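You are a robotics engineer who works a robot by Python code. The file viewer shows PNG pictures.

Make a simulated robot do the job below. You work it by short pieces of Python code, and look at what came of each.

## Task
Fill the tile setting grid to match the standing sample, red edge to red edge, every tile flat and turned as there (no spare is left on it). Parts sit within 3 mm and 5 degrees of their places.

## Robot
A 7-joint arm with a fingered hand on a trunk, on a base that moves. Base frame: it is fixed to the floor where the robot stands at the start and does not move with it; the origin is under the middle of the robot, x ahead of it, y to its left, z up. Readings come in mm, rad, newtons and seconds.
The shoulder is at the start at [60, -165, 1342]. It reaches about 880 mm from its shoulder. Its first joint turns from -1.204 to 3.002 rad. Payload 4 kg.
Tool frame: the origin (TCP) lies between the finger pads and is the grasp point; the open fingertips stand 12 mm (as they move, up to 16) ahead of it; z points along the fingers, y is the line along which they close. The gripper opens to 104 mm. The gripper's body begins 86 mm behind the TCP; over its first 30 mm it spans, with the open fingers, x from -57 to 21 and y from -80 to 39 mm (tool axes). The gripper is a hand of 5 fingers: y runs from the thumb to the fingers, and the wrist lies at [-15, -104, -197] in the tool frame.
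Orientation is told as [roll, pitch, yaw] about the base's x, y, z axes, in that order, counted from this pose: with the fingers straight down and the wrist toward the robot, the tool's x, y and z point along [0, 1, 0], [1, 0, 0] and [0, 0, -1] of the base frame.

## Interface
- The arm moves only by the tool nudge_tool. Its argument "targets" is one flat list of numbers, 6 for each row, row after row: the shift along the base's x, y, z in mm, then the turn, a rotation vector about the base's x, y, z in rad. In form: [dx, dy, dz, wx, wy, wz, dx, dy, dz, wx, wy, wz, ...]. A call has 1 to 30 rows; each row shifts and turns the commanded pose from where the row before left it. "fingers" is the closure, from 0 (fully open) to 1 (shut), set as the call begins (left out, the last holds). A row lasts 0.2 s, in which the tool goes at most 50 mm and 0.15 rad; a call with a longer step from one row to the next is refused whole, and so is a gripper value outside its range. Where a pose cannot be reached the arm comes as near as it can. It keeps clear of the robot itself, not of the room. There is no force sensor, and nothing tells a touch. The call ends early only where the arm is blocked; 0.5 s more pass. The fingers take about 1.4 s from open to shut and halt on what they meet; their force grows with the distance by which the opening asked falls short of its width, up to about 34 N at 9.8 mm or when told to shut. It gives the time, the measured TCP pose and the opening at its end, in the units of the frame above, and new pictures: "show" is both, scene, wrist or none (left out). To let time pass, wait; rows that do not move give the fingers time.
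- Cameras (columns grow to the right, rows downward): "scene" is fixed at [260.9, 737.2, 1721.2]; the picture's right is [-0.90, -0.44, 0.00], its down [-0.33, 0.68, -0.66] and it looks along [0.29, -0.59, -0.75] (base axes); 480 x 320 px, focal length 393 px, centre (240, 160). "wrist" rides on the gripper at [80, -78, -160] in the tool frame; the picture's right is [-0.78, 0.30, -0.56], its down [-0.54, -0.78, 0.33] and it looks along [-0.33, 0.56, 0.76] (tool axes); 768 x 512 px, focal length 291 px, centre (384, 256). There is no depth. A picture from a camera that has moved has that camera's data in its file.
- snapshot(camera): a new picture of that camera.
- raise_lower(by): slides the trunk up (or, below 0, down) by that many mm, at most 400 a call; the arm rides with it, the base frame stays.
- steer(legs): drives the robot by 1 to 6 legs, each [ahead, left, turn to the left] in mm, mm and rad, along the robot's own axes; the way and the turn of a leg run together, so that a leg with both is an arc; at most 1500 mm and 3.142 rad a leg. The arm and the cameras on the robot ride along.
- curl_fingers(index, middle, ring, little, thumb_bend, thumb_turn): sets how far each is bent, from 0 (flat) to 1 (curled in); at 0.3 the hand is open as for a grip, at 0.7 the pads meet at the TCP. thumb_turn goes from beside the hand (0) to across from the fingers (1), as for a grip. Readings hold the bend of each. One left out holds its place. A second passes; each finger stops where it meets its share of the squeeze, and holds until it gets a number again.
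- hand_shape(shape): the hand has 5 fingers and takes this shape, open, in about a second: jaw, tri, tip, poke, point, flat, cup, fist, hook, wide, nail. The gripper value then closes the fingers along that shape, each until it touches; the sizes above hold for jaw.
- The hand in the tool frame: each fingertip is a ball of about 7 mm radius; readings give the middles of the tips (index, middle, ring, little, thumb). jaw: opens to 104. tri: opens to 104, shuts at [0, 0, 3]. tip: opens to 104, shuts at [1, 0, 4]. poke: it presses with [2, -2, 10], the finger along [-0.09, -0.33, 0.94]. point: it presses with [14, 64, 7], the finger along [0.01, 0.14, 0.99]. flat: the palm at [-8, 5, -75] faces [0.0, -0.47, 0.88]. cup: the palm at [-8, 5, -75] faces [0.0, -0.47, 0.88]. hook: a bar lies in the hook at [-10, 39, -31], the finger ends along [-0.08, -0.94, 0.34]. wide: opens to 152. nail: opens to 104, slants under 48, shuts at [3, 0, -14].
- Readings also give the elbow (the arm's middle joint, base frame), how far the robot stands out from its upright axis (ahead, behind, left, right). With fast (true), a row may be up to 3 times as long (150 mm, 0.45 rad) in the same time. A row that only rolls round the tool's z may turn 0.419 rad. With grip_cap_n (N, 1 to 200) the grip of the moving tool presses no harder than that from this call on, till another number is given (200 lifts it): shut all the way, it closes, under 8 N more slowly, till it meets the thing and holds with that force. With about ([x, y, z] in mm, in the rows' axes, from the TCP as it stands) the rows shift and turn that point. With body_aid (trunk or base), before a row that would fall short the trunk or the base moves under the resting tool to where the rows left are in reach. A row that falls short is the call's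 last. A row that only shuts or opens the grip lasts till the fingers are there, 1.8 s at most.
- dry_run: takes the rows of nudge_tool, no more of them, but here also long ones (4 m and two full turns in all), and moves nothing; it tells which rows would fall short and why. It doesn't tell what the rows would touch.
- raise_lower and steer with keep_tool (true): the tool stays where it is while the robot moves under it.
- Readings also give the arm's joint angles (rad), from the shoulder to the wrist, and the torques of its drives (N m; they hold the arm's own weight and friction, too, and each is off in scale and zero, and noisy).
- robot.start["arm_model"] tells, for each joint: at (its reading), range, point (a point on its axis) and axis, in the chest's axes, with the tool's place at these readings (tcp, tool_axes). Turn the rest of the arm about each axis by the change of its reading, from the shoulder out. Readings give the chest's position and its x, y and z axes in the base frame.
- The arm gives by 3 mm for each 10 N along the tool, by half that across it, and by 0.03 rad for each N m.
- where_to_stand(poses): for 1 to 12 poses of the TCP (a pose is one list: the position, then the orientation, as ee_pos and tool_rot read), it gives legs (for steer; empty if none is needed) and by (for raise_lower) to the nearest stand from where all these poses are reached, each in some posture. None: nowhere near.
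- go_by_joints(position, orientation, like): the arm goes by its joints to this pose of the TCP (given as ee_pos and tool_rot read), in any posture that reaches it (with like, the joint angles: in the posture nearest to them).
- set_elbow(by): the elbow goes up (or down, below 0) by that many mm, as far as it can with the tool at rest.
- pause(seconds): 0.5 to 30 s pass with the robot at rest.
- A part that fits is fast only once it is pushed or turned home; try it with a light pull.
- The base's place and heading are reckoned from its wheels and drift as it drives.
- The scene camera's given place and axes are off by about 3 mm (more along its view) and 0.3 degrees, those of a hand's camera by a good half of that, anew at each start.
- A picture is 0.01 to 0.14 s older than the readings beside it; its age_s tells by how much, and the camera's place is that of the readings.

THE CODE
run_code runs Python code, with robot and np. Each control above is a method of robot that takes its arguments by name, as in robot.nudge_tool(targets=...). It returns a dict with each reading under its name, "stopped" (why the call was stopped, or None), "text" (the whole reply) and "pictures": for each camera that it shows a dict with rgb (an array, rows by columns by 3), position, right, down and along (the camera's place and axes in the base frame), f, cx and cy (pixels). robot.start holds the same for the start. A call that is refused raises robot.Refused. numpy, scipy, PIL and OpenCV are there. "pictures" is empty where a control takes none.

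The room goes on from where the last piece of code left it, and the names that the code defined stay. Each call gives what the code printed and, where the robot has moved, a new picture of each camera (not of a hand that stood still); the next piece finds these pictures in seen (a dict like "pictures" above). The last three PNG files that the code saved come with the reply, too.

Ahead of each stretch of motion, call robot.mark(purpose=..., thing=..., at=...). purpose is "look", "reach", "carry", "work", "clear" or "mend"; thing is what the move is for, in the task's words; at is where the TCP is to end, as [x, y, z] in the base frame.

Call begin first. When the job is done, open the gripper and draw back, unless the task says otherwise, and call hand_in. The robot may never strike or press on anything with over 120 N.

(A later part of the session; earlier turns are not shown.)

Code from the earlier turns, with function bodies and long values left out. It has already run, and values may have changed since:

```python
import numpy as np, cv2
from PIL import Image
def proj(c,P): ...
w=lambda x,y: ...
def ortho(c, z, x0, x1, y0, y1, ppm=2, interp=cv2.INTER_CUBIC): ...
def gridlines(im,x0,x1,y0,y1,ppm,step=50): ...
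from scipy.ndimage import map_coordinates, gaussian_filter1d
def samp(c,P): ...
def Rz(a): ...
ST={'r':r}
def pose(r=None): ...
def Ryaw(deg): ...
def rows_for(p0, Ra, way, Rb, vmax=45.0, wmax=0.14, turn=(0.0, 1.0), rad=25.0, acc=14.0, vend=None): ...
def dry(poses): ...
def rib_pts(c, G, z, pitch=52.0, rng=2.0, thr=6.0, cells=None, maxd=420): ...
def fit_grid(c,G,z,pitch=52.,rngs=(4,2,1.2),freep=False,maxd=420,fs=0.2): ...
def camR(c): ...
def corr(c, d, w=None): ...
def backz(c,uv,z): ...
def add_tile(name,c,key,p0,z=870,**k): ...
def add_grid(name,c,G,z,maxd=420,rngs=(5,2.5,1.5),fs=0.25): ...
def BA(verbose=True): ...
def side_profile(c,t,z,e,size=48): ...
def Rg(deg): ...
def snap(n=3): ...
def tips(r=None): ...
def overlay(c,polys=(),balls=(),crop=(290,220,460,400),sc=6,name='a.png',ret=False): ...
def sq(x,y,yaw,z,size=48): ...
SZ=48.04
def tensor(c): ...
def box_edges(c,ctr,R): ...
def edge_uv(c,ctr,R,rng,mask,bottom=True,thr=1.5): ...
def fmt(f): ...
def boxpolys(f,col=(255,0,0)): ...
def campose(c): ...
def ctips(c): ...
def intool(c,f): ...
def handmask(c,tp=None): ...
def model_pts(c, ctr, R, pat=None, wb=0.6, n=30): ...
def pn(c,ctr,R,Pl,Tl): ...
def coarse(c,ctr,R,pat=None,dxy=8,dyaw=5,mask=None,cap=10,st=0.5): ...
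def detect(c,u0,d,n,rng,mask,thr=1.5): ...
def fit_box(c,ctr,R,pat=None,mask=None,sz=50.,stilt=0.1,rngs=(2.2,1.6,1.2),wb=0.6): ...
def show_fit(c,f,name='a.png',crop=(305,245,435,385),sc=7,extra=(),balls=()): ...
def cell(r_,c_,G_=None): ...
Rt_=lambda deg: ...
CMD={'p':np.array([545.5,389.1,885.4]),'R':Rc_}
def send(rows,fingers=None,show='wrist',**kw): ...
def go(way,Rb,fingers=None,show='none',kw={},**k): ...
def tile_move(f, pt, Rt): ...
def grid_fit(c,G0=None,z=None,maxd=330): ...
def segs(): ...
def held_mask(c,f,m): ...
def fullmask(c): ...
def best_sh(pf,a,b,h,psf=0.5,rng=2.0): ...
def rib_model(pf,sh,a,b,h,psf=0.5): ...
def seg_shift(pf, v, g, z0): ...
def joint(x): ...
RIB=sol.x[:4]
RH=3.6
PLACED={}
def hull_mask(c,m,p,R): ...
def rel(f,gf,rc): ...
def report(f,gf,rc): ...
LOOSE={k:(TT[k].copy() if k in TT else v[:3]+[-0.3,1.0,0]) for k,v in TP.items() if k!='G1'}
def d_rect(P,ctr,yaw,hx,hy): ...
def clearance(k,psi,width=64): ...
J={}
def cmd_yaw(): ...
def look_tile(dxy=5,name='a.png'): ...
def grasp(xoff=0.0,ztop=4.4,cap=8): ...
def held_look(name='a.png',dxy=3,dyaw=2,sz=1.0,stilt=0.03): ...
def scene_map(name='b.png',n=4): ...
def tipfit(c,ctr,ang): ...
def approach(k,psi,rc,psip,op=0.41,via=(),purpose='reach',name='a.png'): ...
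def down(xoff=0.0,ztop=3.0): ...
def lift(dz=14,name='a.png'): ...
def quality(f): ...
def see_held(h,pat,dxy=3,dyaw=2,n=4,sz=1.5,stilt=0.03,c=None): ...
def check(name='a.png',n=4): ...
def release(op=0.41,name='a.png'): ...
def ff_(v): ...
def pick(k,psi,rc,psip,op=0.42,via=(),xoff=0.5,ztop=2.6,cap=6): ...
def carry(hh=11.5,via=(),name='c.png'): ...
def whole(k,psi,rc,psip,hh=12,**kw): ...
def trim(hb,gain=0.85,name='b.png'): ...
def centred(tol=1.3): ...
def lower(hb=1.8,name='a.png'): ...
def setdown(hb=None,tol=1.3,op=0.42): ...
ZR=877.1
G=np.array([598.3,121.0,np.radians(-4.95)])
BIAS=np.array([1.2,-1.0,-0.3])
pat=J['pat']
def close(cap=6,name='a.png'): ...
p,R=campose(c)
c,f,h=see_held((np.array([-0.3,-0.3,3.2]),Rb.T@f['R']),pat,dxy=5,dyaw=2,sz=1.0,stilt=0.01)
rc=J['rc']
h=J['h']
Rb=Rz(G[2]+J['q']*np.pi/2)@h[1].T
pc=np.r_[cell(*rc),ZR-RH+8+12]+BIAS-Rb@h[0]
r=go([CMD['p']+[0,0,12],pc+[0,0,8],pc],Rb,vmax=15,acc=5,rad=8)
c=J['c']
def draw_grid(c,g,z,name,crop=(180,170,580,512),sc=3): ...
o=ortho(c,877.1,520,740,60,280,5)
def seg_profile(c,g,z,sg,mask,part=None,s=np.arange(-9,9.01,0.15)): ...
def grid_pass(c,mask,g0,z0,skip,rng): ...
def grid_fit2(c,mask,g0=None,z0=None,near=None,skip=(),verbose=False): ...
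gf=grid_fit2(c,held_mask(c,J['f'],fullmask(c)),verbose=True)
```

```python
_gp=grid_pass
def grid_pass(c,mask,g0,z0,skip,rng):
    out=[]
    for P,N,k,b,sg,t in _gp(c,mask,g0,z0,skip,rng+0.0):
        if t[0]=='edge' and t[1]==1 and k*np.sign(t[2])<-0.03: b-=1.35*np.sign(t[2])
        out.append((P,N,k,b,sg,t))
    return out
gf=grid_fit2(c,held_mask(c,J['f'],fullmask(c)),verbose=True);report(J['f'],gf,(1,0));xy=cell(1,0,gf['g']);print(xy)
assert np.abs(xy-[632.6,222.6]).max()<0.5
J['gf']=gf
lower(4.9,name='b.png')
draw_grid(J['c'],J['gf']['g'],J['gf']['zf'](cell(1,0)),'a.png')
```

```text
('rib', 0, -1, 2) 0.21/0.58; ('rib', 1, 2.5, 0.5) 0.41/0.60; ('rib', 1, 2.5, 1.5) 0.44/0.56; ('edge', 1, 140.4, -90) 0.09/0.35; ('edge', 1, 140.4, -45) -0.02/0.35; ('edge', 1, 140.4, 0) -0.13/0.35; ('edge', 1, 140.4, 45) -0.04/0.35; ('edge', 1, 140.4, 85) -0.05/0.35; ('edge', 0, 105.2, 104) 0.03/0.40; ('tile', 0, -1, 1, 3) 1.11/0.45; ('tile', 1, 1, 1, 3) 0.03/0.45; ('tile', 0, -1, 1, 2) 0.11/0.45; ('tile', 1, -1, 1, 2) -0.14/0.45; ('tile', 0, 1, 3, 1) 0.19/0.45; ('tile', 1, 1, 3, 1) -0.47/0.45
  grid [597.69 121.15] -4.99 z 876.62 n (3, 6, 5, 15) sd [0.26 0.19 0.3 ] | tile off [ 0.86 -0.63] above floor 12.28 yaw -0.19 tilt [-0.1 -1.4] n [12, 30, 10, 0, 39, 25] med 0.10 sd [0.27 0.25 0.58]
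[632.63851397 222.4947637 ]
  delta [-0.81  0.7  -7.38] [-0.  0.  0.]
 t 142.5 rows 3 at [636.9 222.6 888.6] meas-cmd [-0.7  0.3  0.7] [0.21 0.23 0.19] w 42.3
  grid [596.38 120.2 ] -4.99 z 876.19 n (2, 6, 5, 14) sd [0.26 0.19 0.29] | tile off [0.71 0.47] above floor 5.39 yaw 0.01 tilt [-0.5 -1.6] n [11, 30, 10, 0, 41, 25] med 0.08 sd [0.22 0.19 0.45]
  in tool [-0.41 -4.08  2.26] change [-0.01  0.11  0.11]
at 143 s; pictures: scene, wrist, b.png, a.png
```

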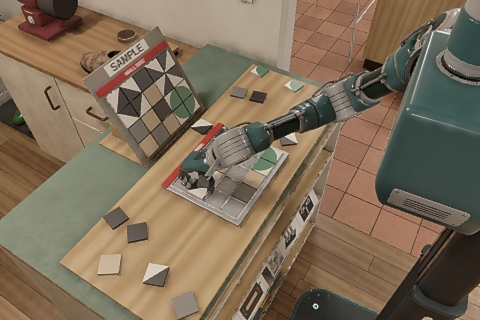

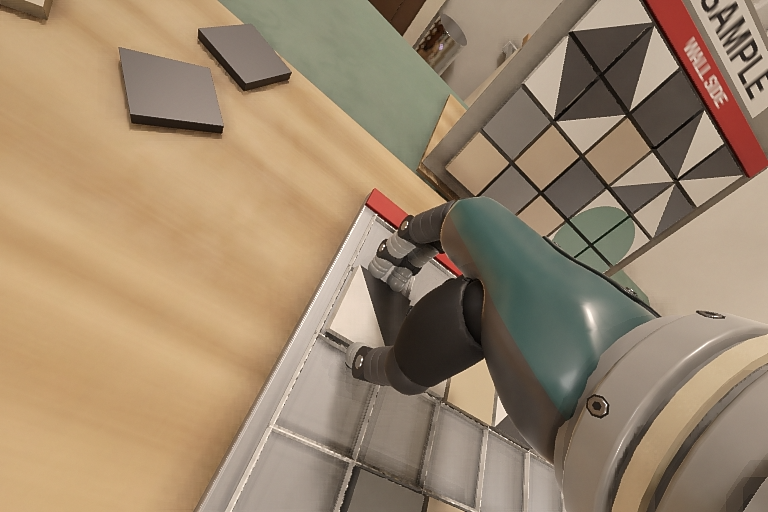

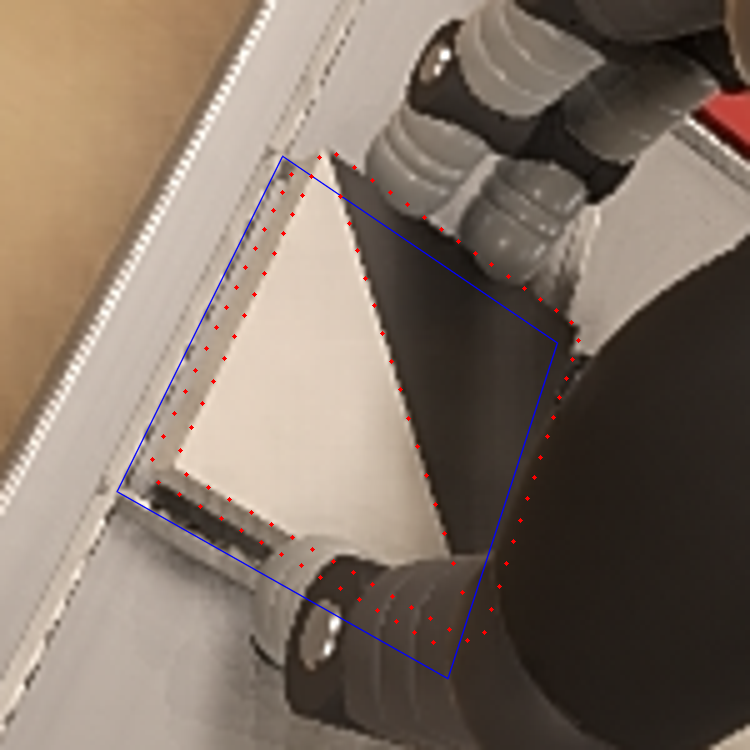

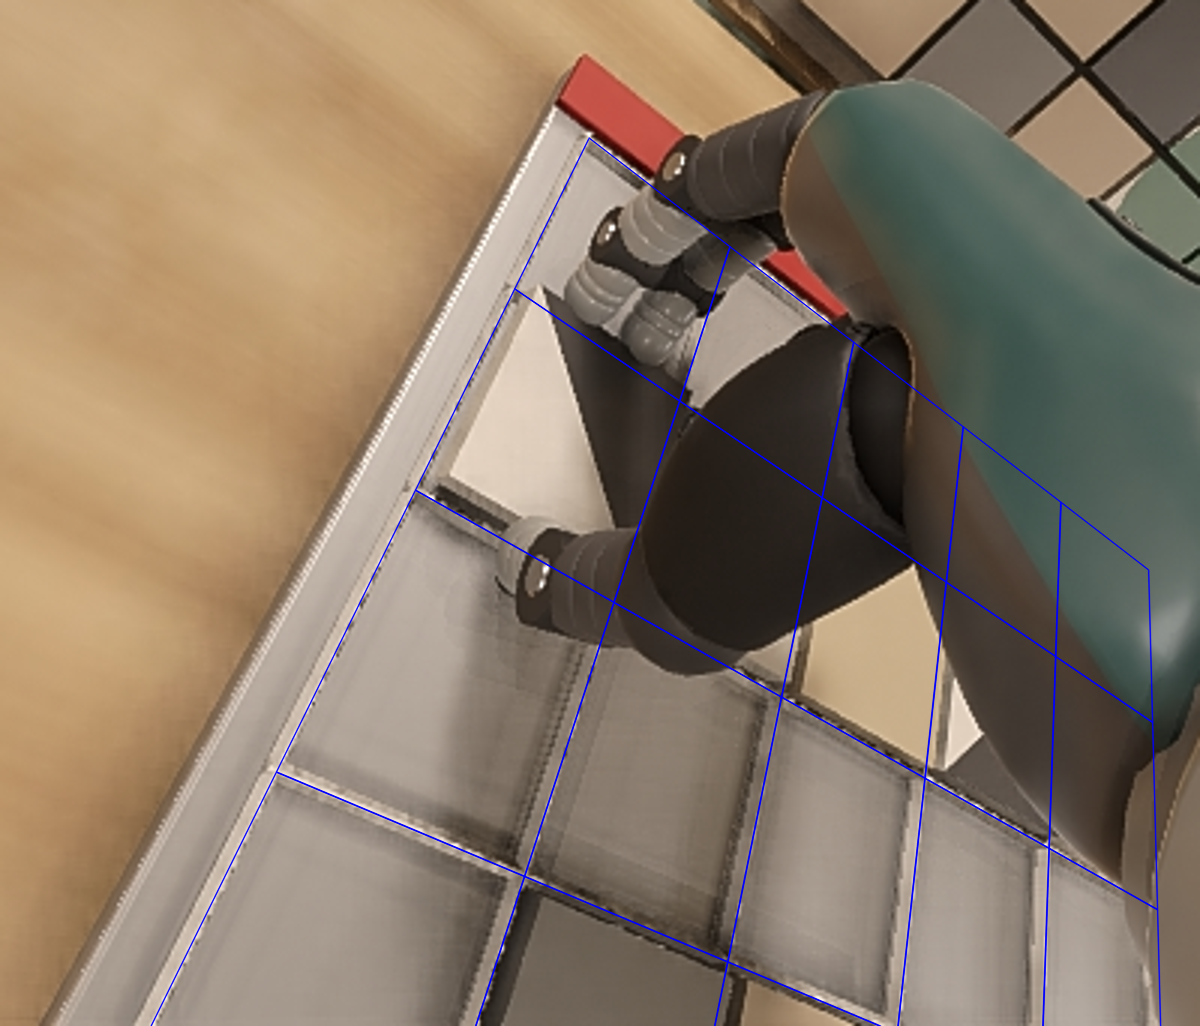

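```python
release(0.42,'c.png')
```

```text
t 144.0 rows 1 at [636.9 222.3 888.7] meas-cmd [-0.7 -0.   0.8] [0.09 0.12 0.19] w 60.2
  tips [[8.6, 36.4, 3.4], [-7.6, 36.9, 3.0], [-0.1, -39.5, 2.5]]
  seated fit: off [0.49 0.25] yaw 0.10 med 0.08 [24, 30, 16, 1, 0, 28] [-0.03, 0.04, 0.03, -0.06, None, 0.08] grid n (2, 6, 5, 13)
at 144 s; pictures: scene, wrist, c.png
```

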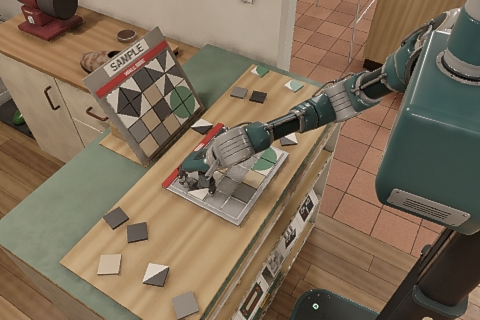

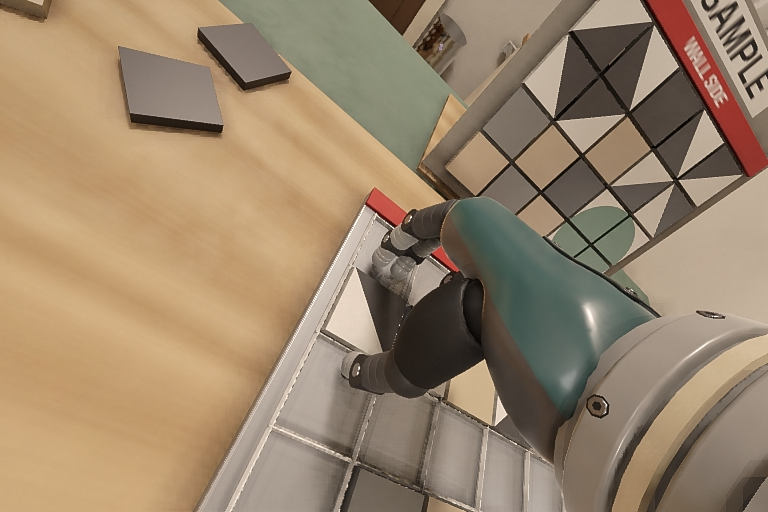

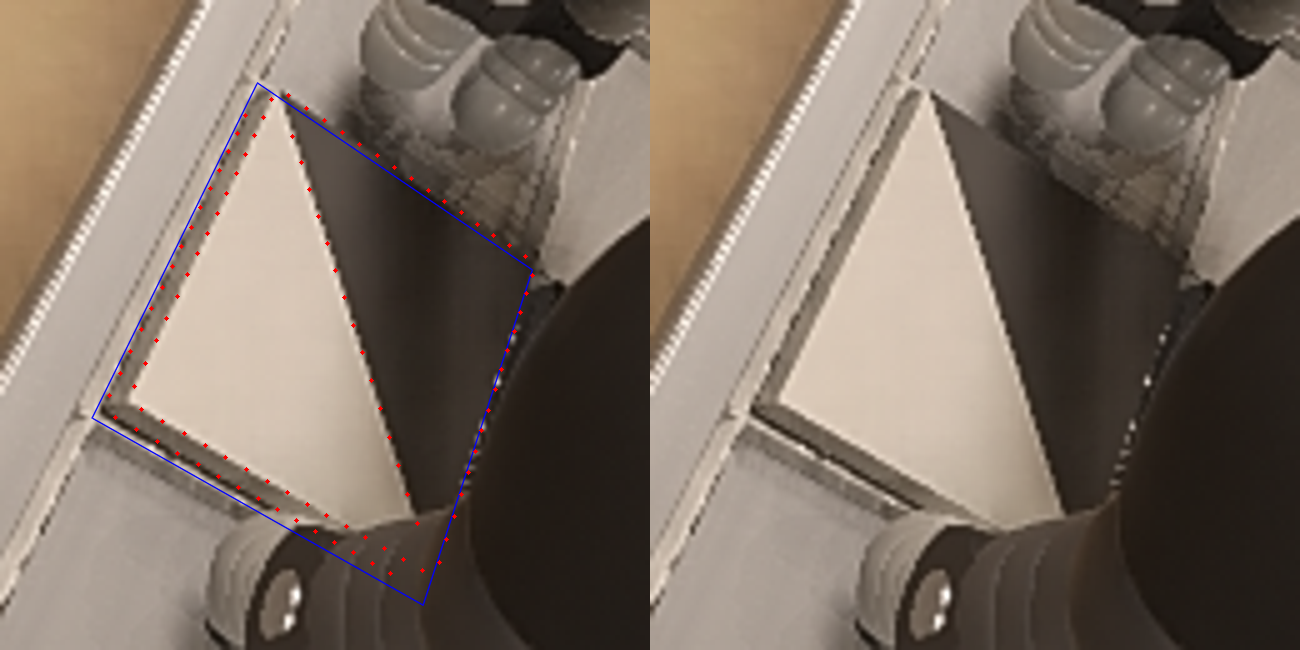

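```python
TILT=-0.012
def down(xoff=0.0,ztop=3.0):
    f=J['f'];c=J['c'];p,R=campose(c)
    psi=f['yaw']+J['dpsi'];Rb=Rg(psi)
    d=f['p']-(p+Rb@np.array([xoff,-0.3,ztop]));pc=CMD['p']+d
    zn=869.4+ztop;print('  z by picture %.2f'%pc[2]);pc[2]=np.clip(0.5*pc[2]+0.5*zn,zn-0.9,zn+0.9)
    pc[:2]=CMD['p'][:2]+0.8*d[:2]
    go([np.r_[pc[:2],pc[2]+14],pc],Rb,turn=(0,0.5),rad=4,acc=5)
    c=snap(3);m=handmask(c,ctips(c));p,R=campose(c)
    b=coarse(c,p+R@np.array([xoff,-0.3,ztop]),f['R'],J['pat'],dxy=5,dyaw=2,mask=m);f=fit_box(c,b[1],b[2],J['pat'],m,sz=1.0,stilt=0.002);h=intool(c,f)
    print('  down: score %.2f'%b[0],'in tool',h[0].round(2),f['n'],'sd',f['sd'][:3].round(2),'cmd z %.2f'%CMD['p'][2])
    J.update(f=f,h=h,c=c)
    if np.abs(h[0][:2]-[xoff,0]).max()>3.5 or b[0]<0.55*J['score']: show_fit(c,f);raise RuntimeError('tile not where expected')
def pick(k,psi,rc,psip,op=0.42,via=(),xoff=-0.3,ztop=2.7,cap=6):
    approach(k,psi,rc,psip,op=op,via=via,name='a.png')
    assert np.linalg.norm(J['f']['p'][:2]-LOOSE[k][:2])<4.5 and J['score']>0.3 and J['f']['med']<0.25,'tile moved or poor fit'
    down(xoff,ztop);close(cap=cap,name='b.png')
    assert 38<ST['r']['width']<44.6 and J['h'][0][2]<4.1,'grip doubtful'
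def carry(hh=12,via=(),name='c.png',zc=910):
    rc=J['rc'];h=J['h'];Rt=Rz(G[2]+J['q']*np.pi/2)
    Rb=Rt@h[1].T
    pt=np.r_[cell(*rc),ZR-RH+8+hh]+BIAS;pc=pt-Rb@h[0]
    robot.mark(purpose="carry",thing=J['name'],at=[float(pc[0]),float(pc[1]),float(pc[2]-hh+3)])
    p=CMD['p']+[0,0,6];d=pc-p;d[2]=0;L=np.linalg.norm(d);d/=L
    rows=rows_for(p,CMD['R'],[np.r_[p[:2],zc]]+[np.array(v,float) for v in via]+[np.r_[(pc-d*min(25,.3*L))[:2],max(zc,pc[2]+10)],pc],Rb,turn=(min(0.2,22/(L+50)),0.93),vmax=32,acc=7,wmax=0.12)
    r=send(np.vstack([[0,0,2,0,0,0],[0,0,4,0,0,0],rows]),show='none')
    assert r['width']>35,'tile lost'
    held_look(name)
pick('B1',29,(3,0),-5)
carry()
draw_grid(J['c'],J['gf']['g'],J['gf']['zf'](cell(3,0)),'a.png',crop=(230,120,560,480))
```

```text
B1 psi 28.8 q 0 index:D2 89 middle:D2 78 thumb:H4 44
 t 147.1 rows 10 at [718.5 496.  893.1] meas-cmd [-1.3  1.2 -0.9] [-0.15 -0.08  0.04] w 60.2
  score 0.52 p [718.23 495.4  868.23] yaw 28.75 tilt [0. 0.] n [27, 29, 17, 25, 45, 0] med 0.09 sd [0.18 0.07 0.31] moved [-1.6  0.6] in tool [-1.2 -0.8 25.9]
  z by picture 870.79
 t 148.4 rows 4 at [718.5 494.8 871.8] meas-cmd [-1.3  1.   0.4] [-0.34  0.14  0.07] w 60.7
  down: score 0.52 in tool [0.69 0.34 3.12] [30, 30, 22, 10, 48, 0] sd [0.18 0.07 0.29] cmd z 871.44
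 t 149.1 rows 1 at [718.  495.2 871.9] meas-cmd [-1.8  1.4  0.5] [-0.24  0.32  0.24] w 49.1
  tips [[8.2, 29.2, 3.6], [-8.6, 29.3, 4.3], [-24.5, -6.4, -54.9], [-36.2, -8.1, -62.4], [0.2, -34.2, 2.8]] [0.53, 0.53, 0.95, 0.96, 0.49, 1.0]
 t 150.0 rows 2 at [717.7 493.6 872.2] meas-cmd [-2.1 -0.2  0.8] [-0.24  0.32  0.24] w 43.0
  tips [[7.7, 24.8, 3.7], [-8.7, 26.3, 4.7], [-23.6, -7.8, -58.8], [-34.9, -7.7, -65.1], [-0.3, -33.5, 3.3]] [0.56, 0.56, 0.98, 0.99, 0.52, 1.0]
  gripped p [714.39 491.17 869.33] yaw 30.16 tilt [0.3 0. ] n [11, 30, 8, 7, 33, 0] med 0.12 sd [0.24 0.09 0.39] in tool [-0.24 -4.78  3.13]
 t 154.3 rows 17 at [533.6 228.9 897.1] meas-cmd [-1.9 -1.2  0.7] [0.03 0.11 0.29] w 42.3
  grid [597.96 120.36] -4.95 z 876.92 n (1, 9, 7, 17) sd [0.16 0.18 0.27] | tile off [-0.06 -1.42] above floor 12.22 yaw 0.03 tilt [-0.2  0.2] n [11, 30, 9, 6, 39, 0] med 0.06 sd [0.25 0.28 0.63]
  in tool [-0.52 -4.88  3.55] change [-0.28 -0.1   0.43]
at 154 s; pictures: scene, wrist, b.png, c.png, a.png
```

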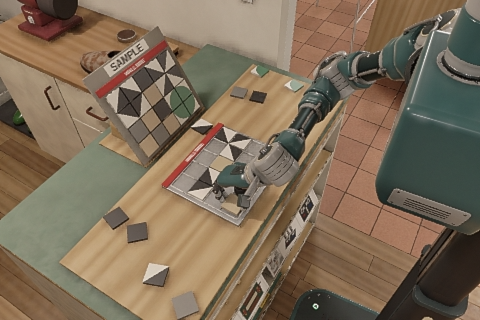

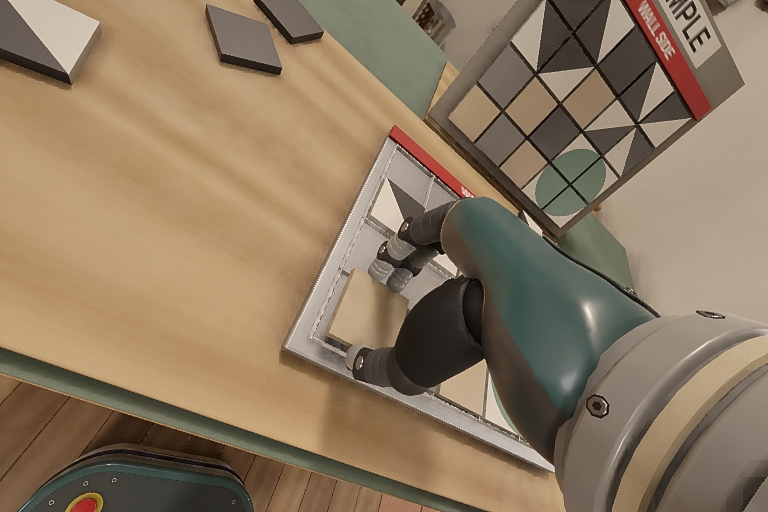

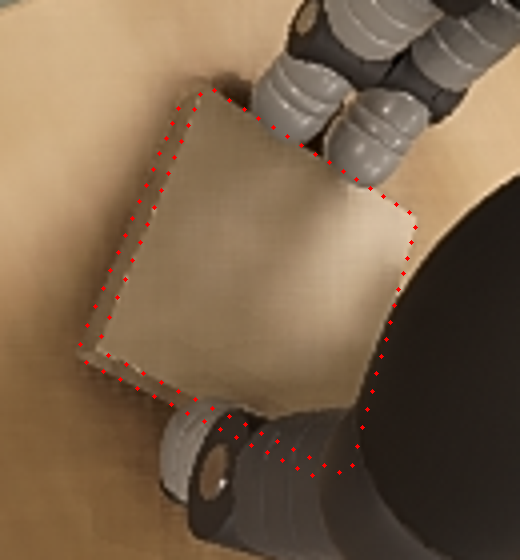

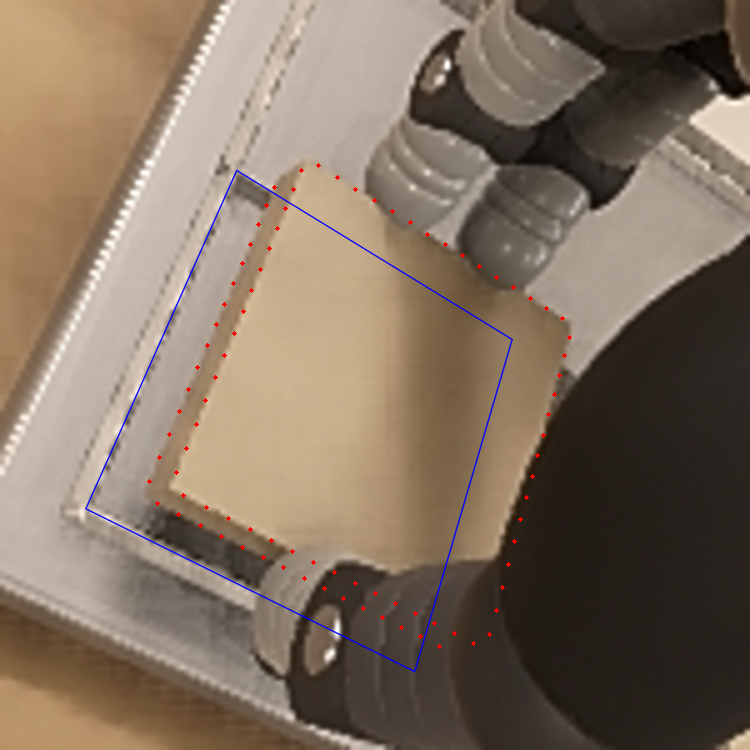

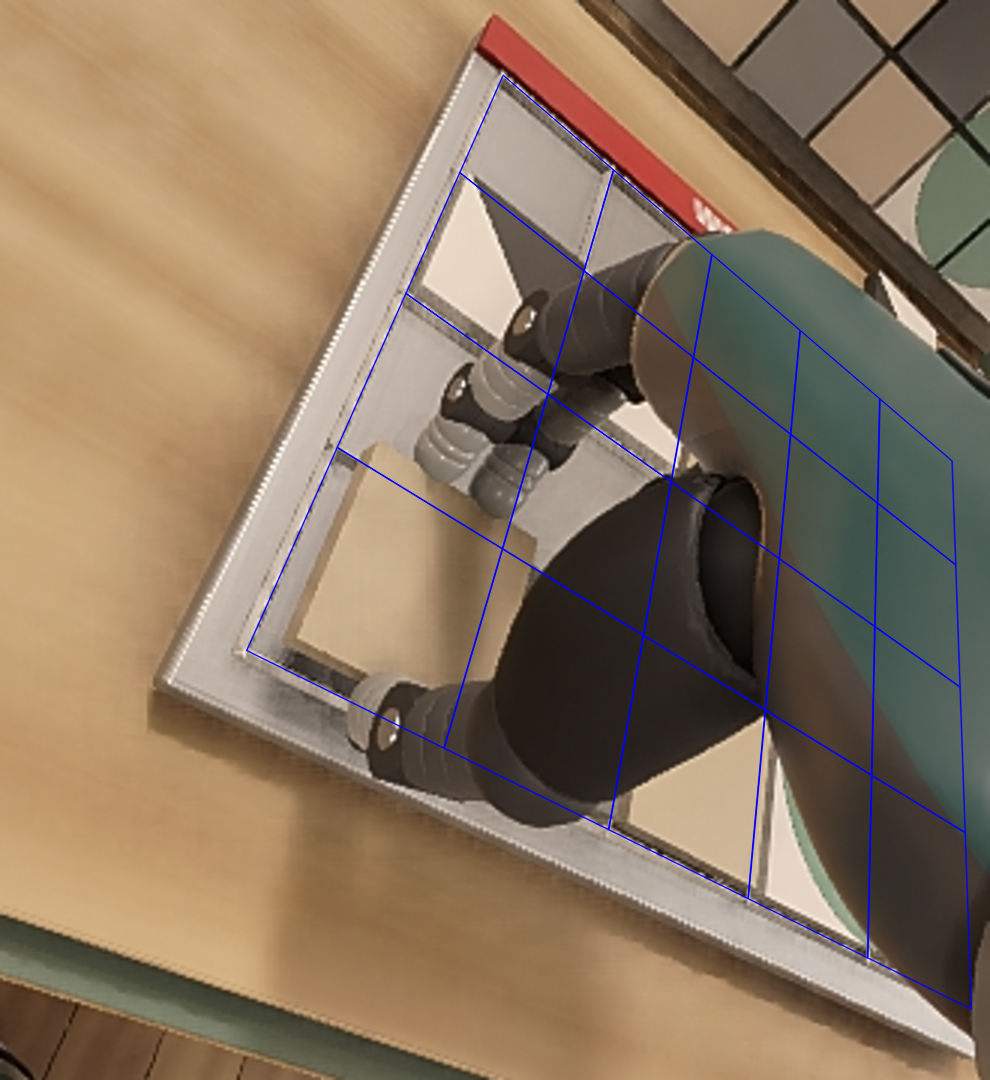

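```python
setdown()
```

```text
delta [ 0.18  1.41 -8.67] [0. 0. 0.]
 t 155.3 rows 3 at [533.8 231.2 887.7] meas-cmd [-1.9 -0.3  0. ] [0.09 0.16 0.46] w 42.3
  grid [598.08 119.93] -5.00 z 876.81 n (1, 9, 7, 17) sd [0.18 0.18 0.22] | tile off [0.28 0.74] above floor 2.94 yaw 0.11 tilt [-0.4  0.4] n [10, 30, 9, 5, 11, 0] med 0.05 sd [0.21 0.23 0.5 ]
  in tool [-0.58 -4.81  3.69] change [-0.05  0.07  0.14]
 t 156.8 rows 1 at [534.1 230.9 888. ] meas-cmd [-1.6 -0.6  0.3] [0.1  0.22 0.29] w 60.0
  tips [[7.9, 37.5, 4.4], [-8.9, 36.8, 3.9], [-0.2, -38.3, 2.7]]
  seated fit: off [0.12 0.17] yaw -0.15 med 0.03 [30, 30, 12, 3, 0, 0] [-0.02, 0.0, -0.01, 0.03, None, None] grid n (2, 9, 7, 18)
at 157 s; pictures: scene, wrist, b.png, c.png
```

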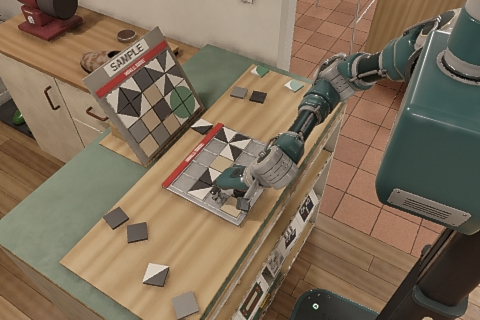

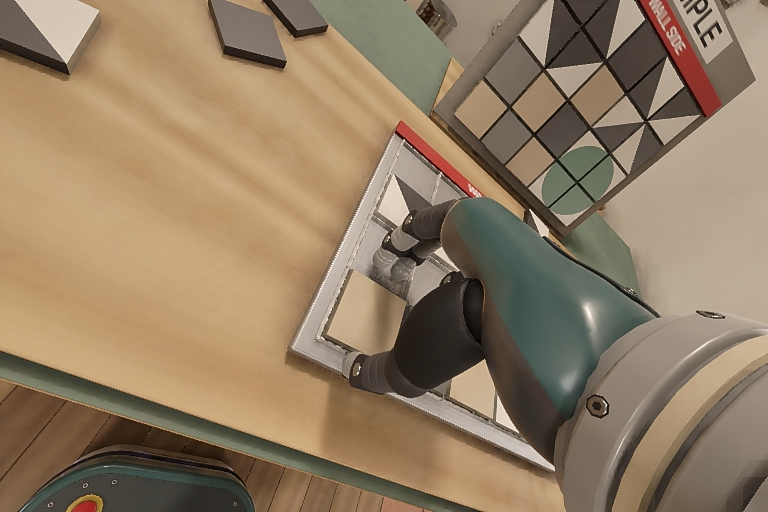

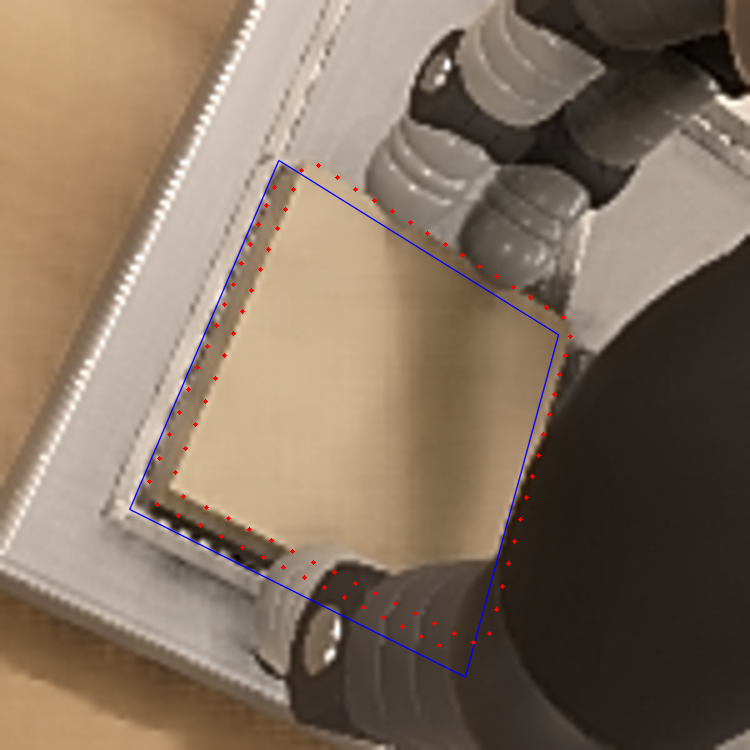

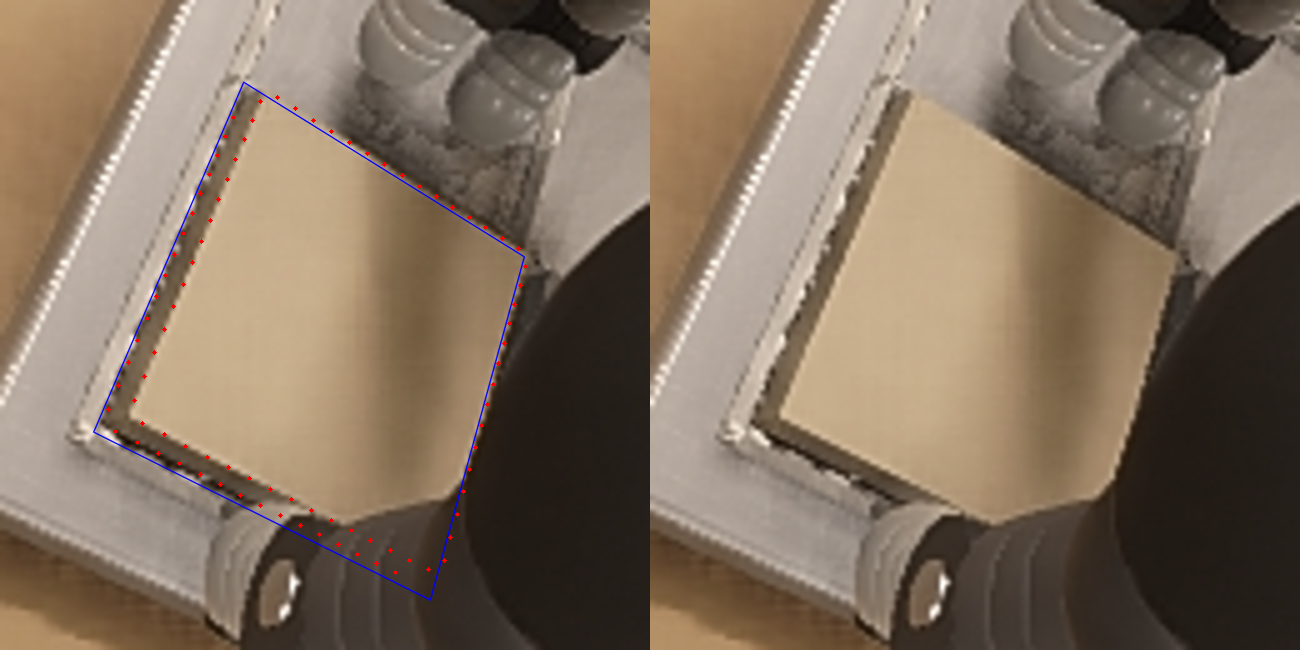

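```python
pick('H4',16,(0,0),85)
carry()
draw_grid(J['c'],J['gf']['g'],J['gf']['zf'](cell(0,0)),'a.png',crop=(20,120,480,512),sc=2)
```

```text
H4 psi 16.2 q 1 index:D2 85 middle:D2 68 thumb:Y1 39
 t 159.8 rows 10 at [607.  469.2 893.5] meas-cmd [-1.3  0.8 -0.5] [-0.08 -0.14  0.17] w 60.1
  score 0.63 p [607.86 469.75 868.2 ] yaw 16.16 tilt [-0. -0.] n [30, 29, 17, 25, 49, 29] med 0.09 sd [0.17 0.09 0.31] moved [-0.5  1.4] in tool [-0.7  0.7 25.1]
  z by picture 871.60
 t 161.0 rows 4 at [607.9 468.6 872.3] meas-cmd [-1.3  0.3  0.4] [ 0.02  0.13 -0.  ] w 60.1
  down: score 0.62 in tool [-0.27 -0.25  4.12] [30, 29, 17, 9, 50, 29] sd [0.19 0.09 0.3 ] cmd z 871.85
 t 161.9 rows 1 at [608.  468.5 872.7] meas-cmd [-1.2  0.2  0.8] [ 0.02  0.13 -0.  ] w 43.5
  tips [[8.9, 26.4, 4.0], [-8.9, 26.7, 5.0], [-24.9, -7.0, -54.4], [-36.8, -8.2, -61.7], [0.4, -32.9, 3.0]] [0.54, 0.54, 0.95, 0.96, 0.52, 1.0]
  gripped p [604.7  467.   868.75] yaw 16.37 tilt [-0.2 -0.2] n [10, 29, 7, 6, 40, 25] med 0.11 sd [0.23 0.11 0.38] in tool [-0.58 -3.35  4.25]
Traceback (most recent call last):
  File "code75", line 2, in <module>
    pick('H4',16,(0,0),85)
    ~~~~^^^^^^^^^^^^^^^^^^
  File "code73", line 19, in pick
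    assert 38<ST['r']['width']<44.6 and J['h'][0][2]<4.1,'grip doubtful'
           ^^^^^^^^^^^^^^^^^^^^^^^^^^^^^^^^^^^^^^^^^^^^^
AssertionError: grip doubtful
at 162 s; pictures: scene, wrist, a.png, b.png
```

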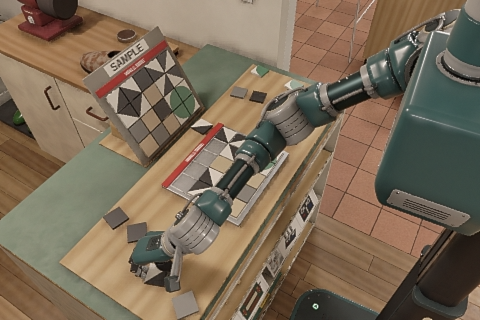

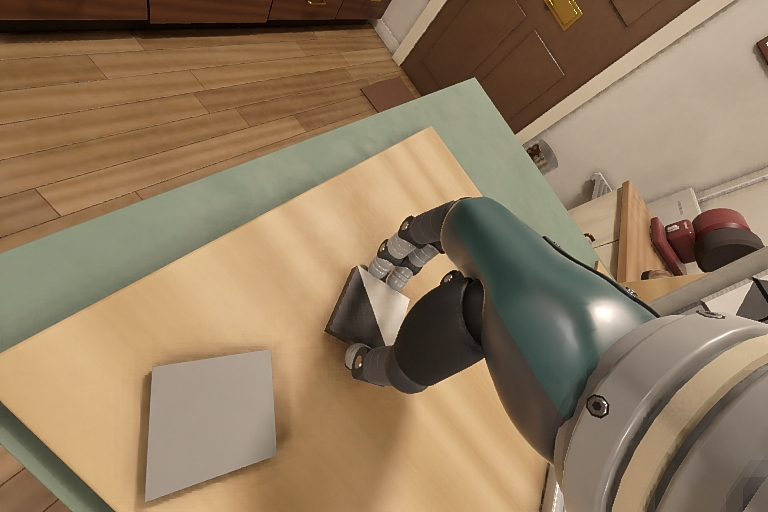

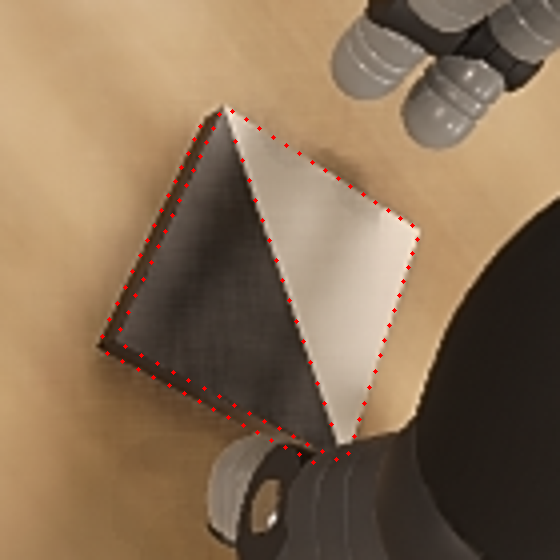

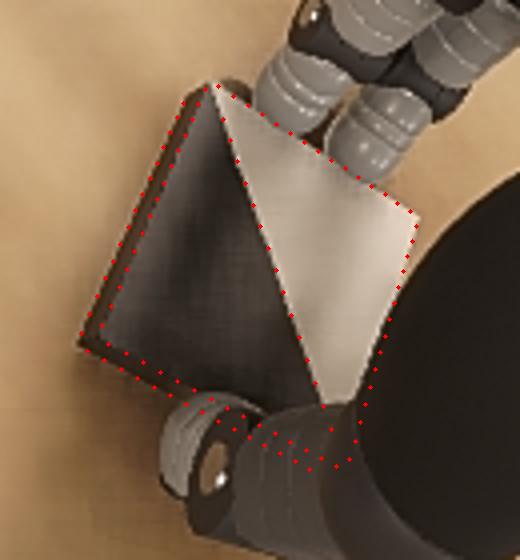

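```python
r=send([[0,0,-0.65,0,0,0]]*2,fingers=1.0,show='none',grip_cap_n=1.5);print(r['fingertips'])
close(6,'b.png')
assert 38<ST['r']['width']<44.6 and J['h'][0][2]<4.1
carry()
draw_grid(J['c'],J['gf']['g'],J['gf']['zf'](cell(0,0)),'a.png',crop=(20,120,480,512),sc=2)
```

```text
t 162.8 rows 2 at [608.4 468.2 872.2] meas-cmd [-0.8 -0.1  1.6] [0.09 0.32 0.06] w 43.8
[[8.9, 26.4, 4.0], [-8.6, 26.8, 3.9], [-24.8, -5.8, -60.5], [-35.9, -6.7, -66.0], [0.4, -32.9, 3.0]]
 t 163.5 rows 1 at [608.3 468.2 872.2] meas-cmd [-0.9 -0.1  1.6] [0.08 0.32 0.17] w 42.6
  tips [[8.5, 26.0, 3.9], [-9.7, 26.5, 3.7], [-24.5, -6.4, -63.6], [-35.7, -6.6, -67.7], [0.4, -32.9, 3.0]] [0.55, 0.55, 1.0, 1.0, 0.52, 1.0]
  gripped p [606.03 465.94 869.2 ] yaw 16.01 tilt [-0.4 -0.2] n [12, 29, 4, 6, 40, 25] med 0.11 sd [0.23 0.11 0.37] in tool [-0.71 -3.64  4.09]
 t 168.0 rows 17 at [683.7 219.5 897. ] meas-cmd [-2.1 -1.1 -0.3] [-0.13 -0.09  0.21] w 40.7
  grid [598.3  120.38] -5.09 z 877.09 n (4, 4, 14, 23) sd [0.17 0.09 0.28] | tile off [-2.59 -0.72] above floor 10.89 yaw -0.08 tilt [-0.4 -0.4] n [5, 22, 8, 7, 28, 24] med 0.18 sd [0.29 0.32 0.65]
  in tool [ 0.13 -3.87  4.4 ] change [ 0.85 -0.23  0.3 ]
at 168 s; pictures: scene, wrist, b.png, c.png, a.png
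```

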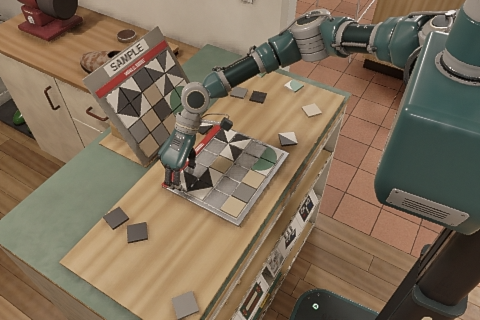

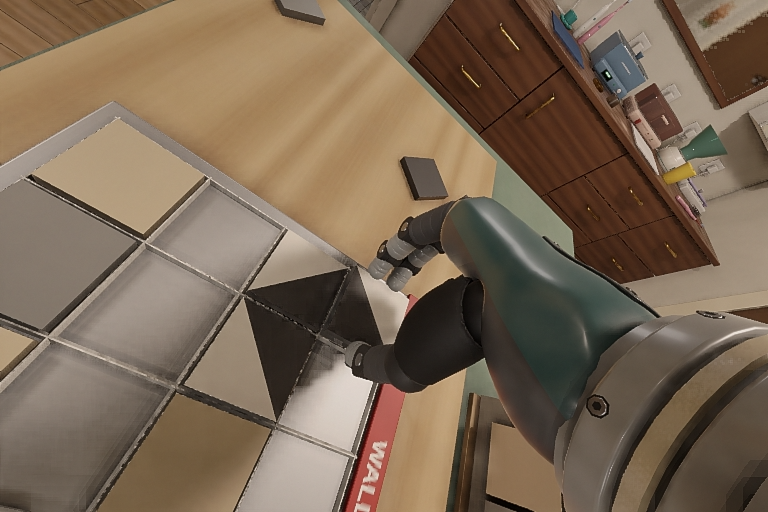

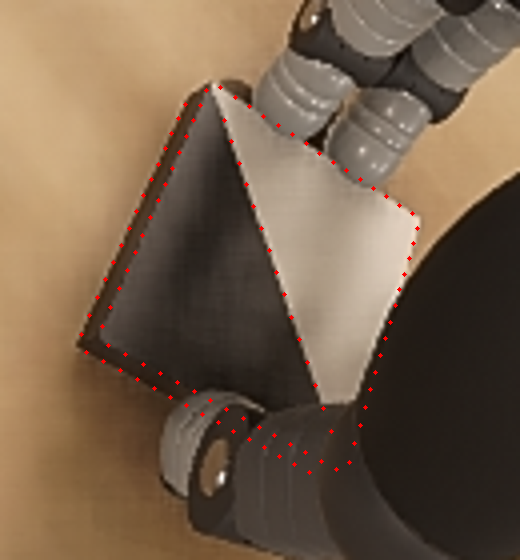

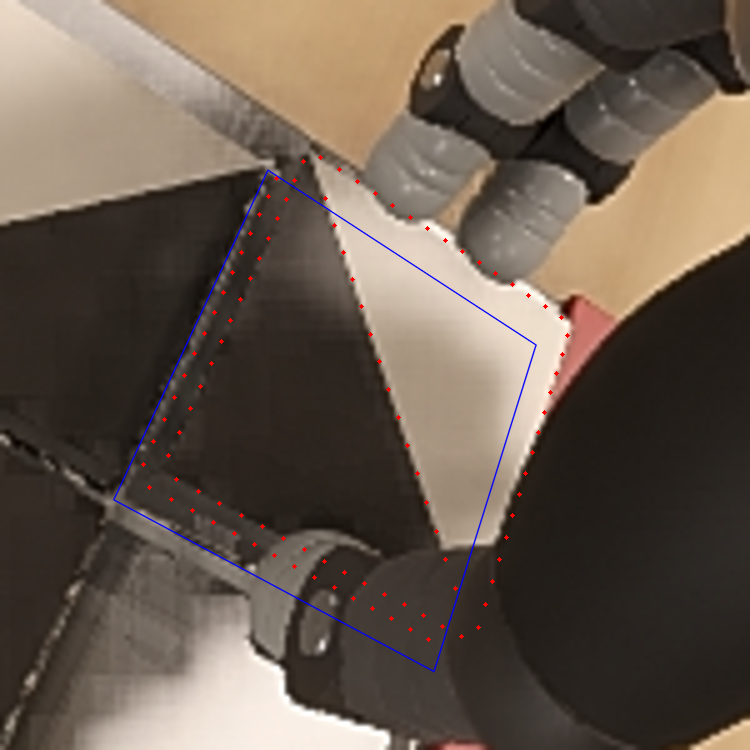

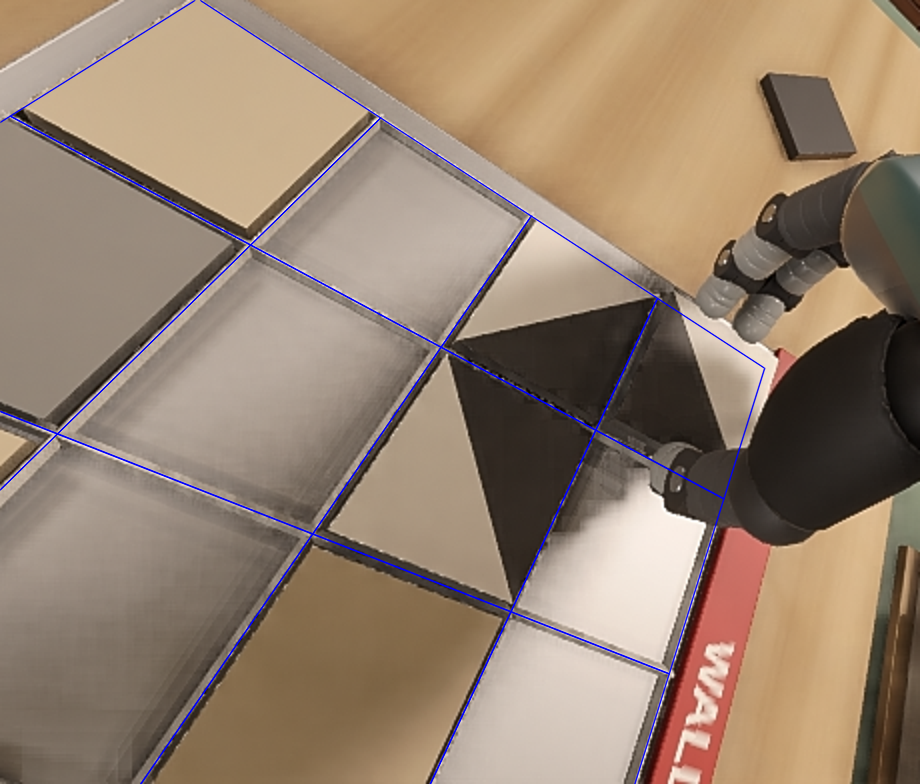

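```python
setdown()
```

```text
delta [ 2.65  0.49 -7.89] [-0.  0.  0.]
 t 168.9 rows 3 at [687.8 220.2 889.3] meas-cmd [-0.6 -0.9 -0.1] [-0.12  0.03  0.21] w 40.7
  grid [599.66 119.98] -4.99 z 875.66 n (4, 3, 16, 24) sd [0.17 0.09 0.27] | tile off [0.38 0.82] above floor 3.68 yaw -0.25 tilt [-0.5 -0.5] n [10, 22, 9, 7, 28, 24] med 0.13 sd [0.22 0.23 0.48]
  in tool [ 0.05 -3.83  4.61] change [-0.09  0.04  0.21]
 t 170.4 rows 1 at [687.9 220.  889.7] meas-cmd [-0.5 -1.1  0.3] [-0.12  0.03  0.21] w 60.6
  tips [[8.9, 37.7, 3.9], [-8.5, 35.7, 4.3], [0.1, -37.7, 3.7]]
  seated fit: off [ 0.47 -0.14] yaw -0.04 med 0.14 [24, 22, 12, 8, 0, 27] [0.05, -0.1, -0.02, 0.1, None, 0.13] grid n (4, 4, 15, 24)
at 170 s; pictures: scene, wrist, b.png, c.png
```

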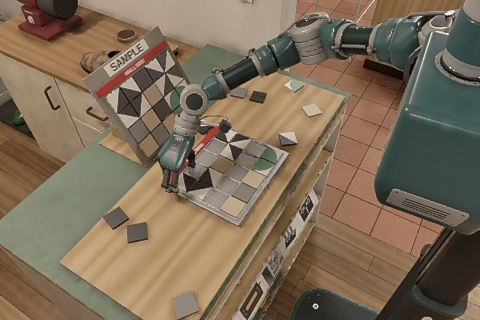

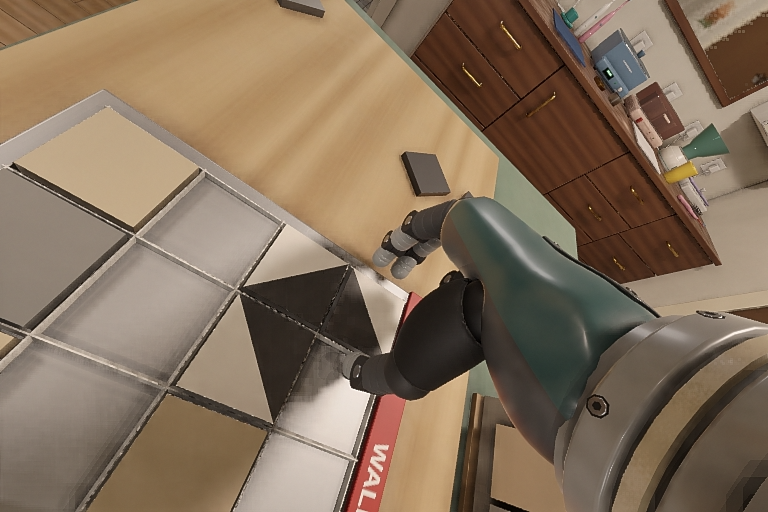

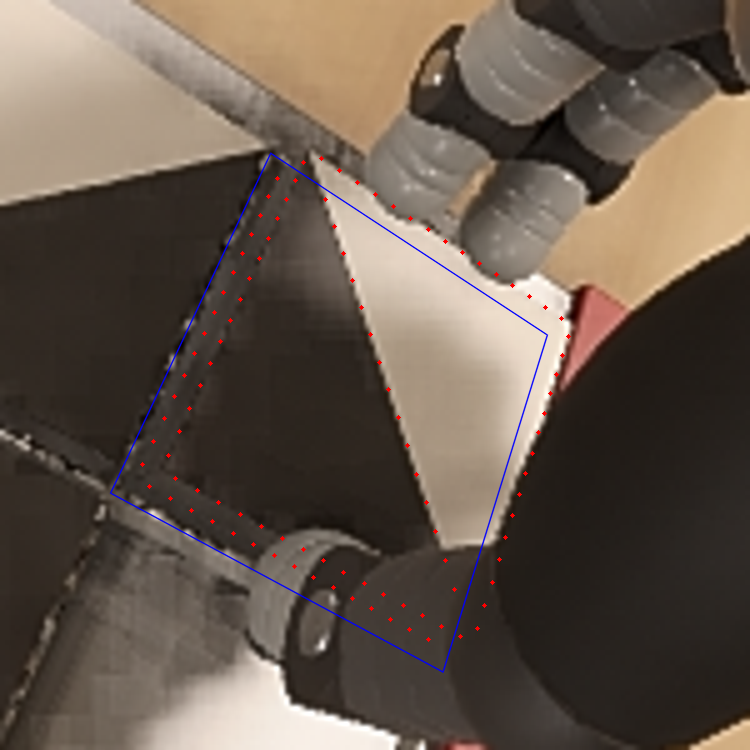

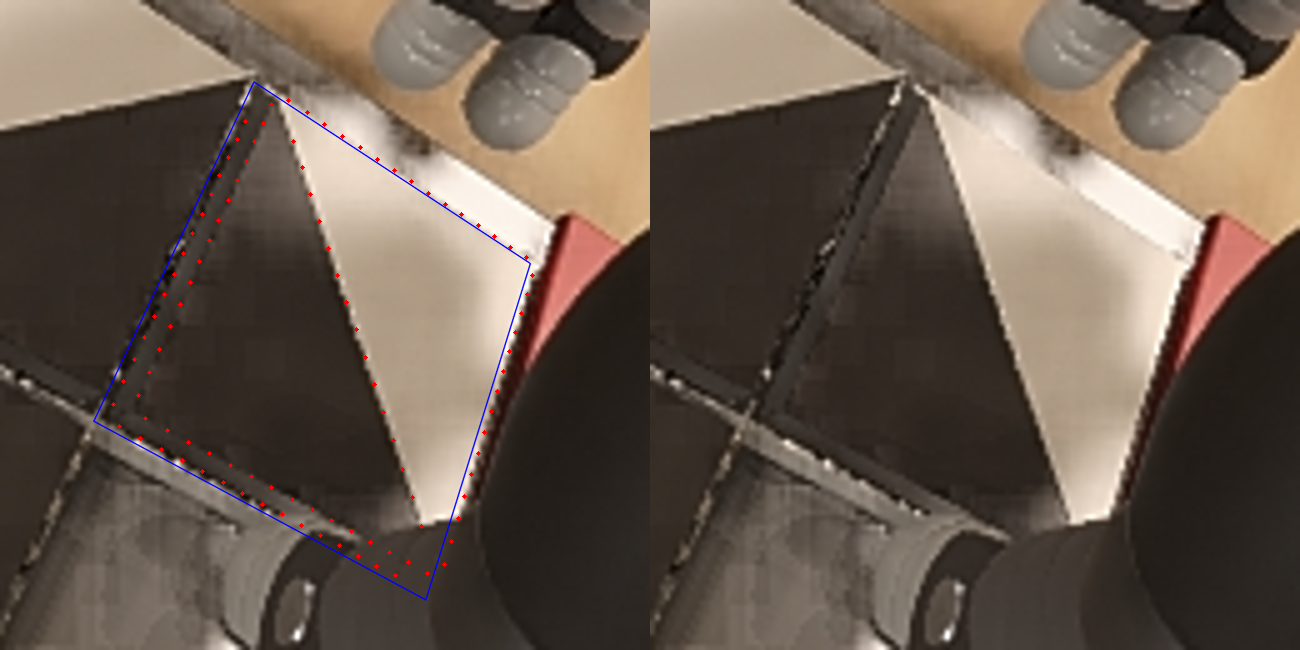

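```python
def pick(k,psi,rc,psip,op=0.42,via=(),xoff=-0.3,ztop=2.6,cap=6):
    approach(k,psi,rc,psip,op=op,via=via,name='a.png')
    assert np.linalg.norm(J['f']['p'][:2]-LOOSE[k][:2])<4.5 and J['score']>0.3 and J['f']['med']<0.25,'tile moved or poor fit'
    down(xoff,ztop);close(cap=cap,name='b.png')
    assert 38<ST['r']['width']<44.6 and J['h'][0][2]<4.4,'grip doubtful'
print(clearance('D2',39.5,60))
pick('D2',39.5,(0,2),85)
carry()
```

```text
index:D1 31 middle:D1 15 thumb:D1 63
D2 psi 39.5 q 1 index:D1 31 middle:D1 15 thumb:D1 63
 t 172.8 rows 9 at [712.9 395.  894.1] meas-cmd [-0.3 -0.6  0.1] [-0.09 -0.07  0.1 ] w 60.6
  score 0.51 p [712.77 395.98 867.8 ] yaw 39.67 tilt [0. 0.] n [30, 21, 12, 24, 47, 0] med 0.14 sd [0.22 0.07 0.34] moved [-0.4  0.4] in tool [-0.8  1.  26.4]
  z by picture 870.24
 t 173.9 rows 4 at [712.4 395.  870.9] meas-cmd [-1.9 -0.9 -0.2] [-0.32  0.03 -0.19] w 60.6
  down: score 0.38 in tool [-0.33 -0.61  3.8 ] [28, 23, 15, 9, 46, 0] sd [0.23 0.07 0.35] cmd z 871.12
 t 175.2 rows 1 at [712.1 394.5 871.3] meas-cmd [-2.2 -1.4  0.2] [-0.23  0.1  -0.19] w 43.2
  tips [[9.4, 29.0, 3.8], [-9.5, 27.8, 3.9], [-25.2, -7.6, -58.4], [-36.0, -8.2, -64.3], [-0.2, -32.4, 2.9]] [0.54, 0.54, 0.97, 0.98, 0.53, 1.0]
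  gripped p [711.31 394.8  868.45] yaw 38.84 tilt [-0.1  0.2] n [13, 20, 7, 8, 41, 0] med 0.10 sd [0.25 0.08 0.39] in tool [-0.11 -2.68  3.73]
 t 178.9 rows 16 at [676.1 116.5 897.7] meas-cmd [-1.2  0.6  0.7] [ 0.03  0.15 -0.18] w 42.0
  grid [598.26 121.05] -5.05 z 877.23 n (5, 2, 37, 45) sd [0.12 0.12 0.2 ] | tile off [-1.43 -1.23] above floor 11.08 yaw 0.21 tilt [ 1.3 -1.3] n [9, 28, 9, 8, 33, 0] med 0.11 sd [0.29 0.31 0.67]
  in tool [-0.43 -3.17  4.7 ] change [-0.31 -0.48  0.97]
at 179 s; pictures: scene, wrist, a.png, b.png, c.png
```

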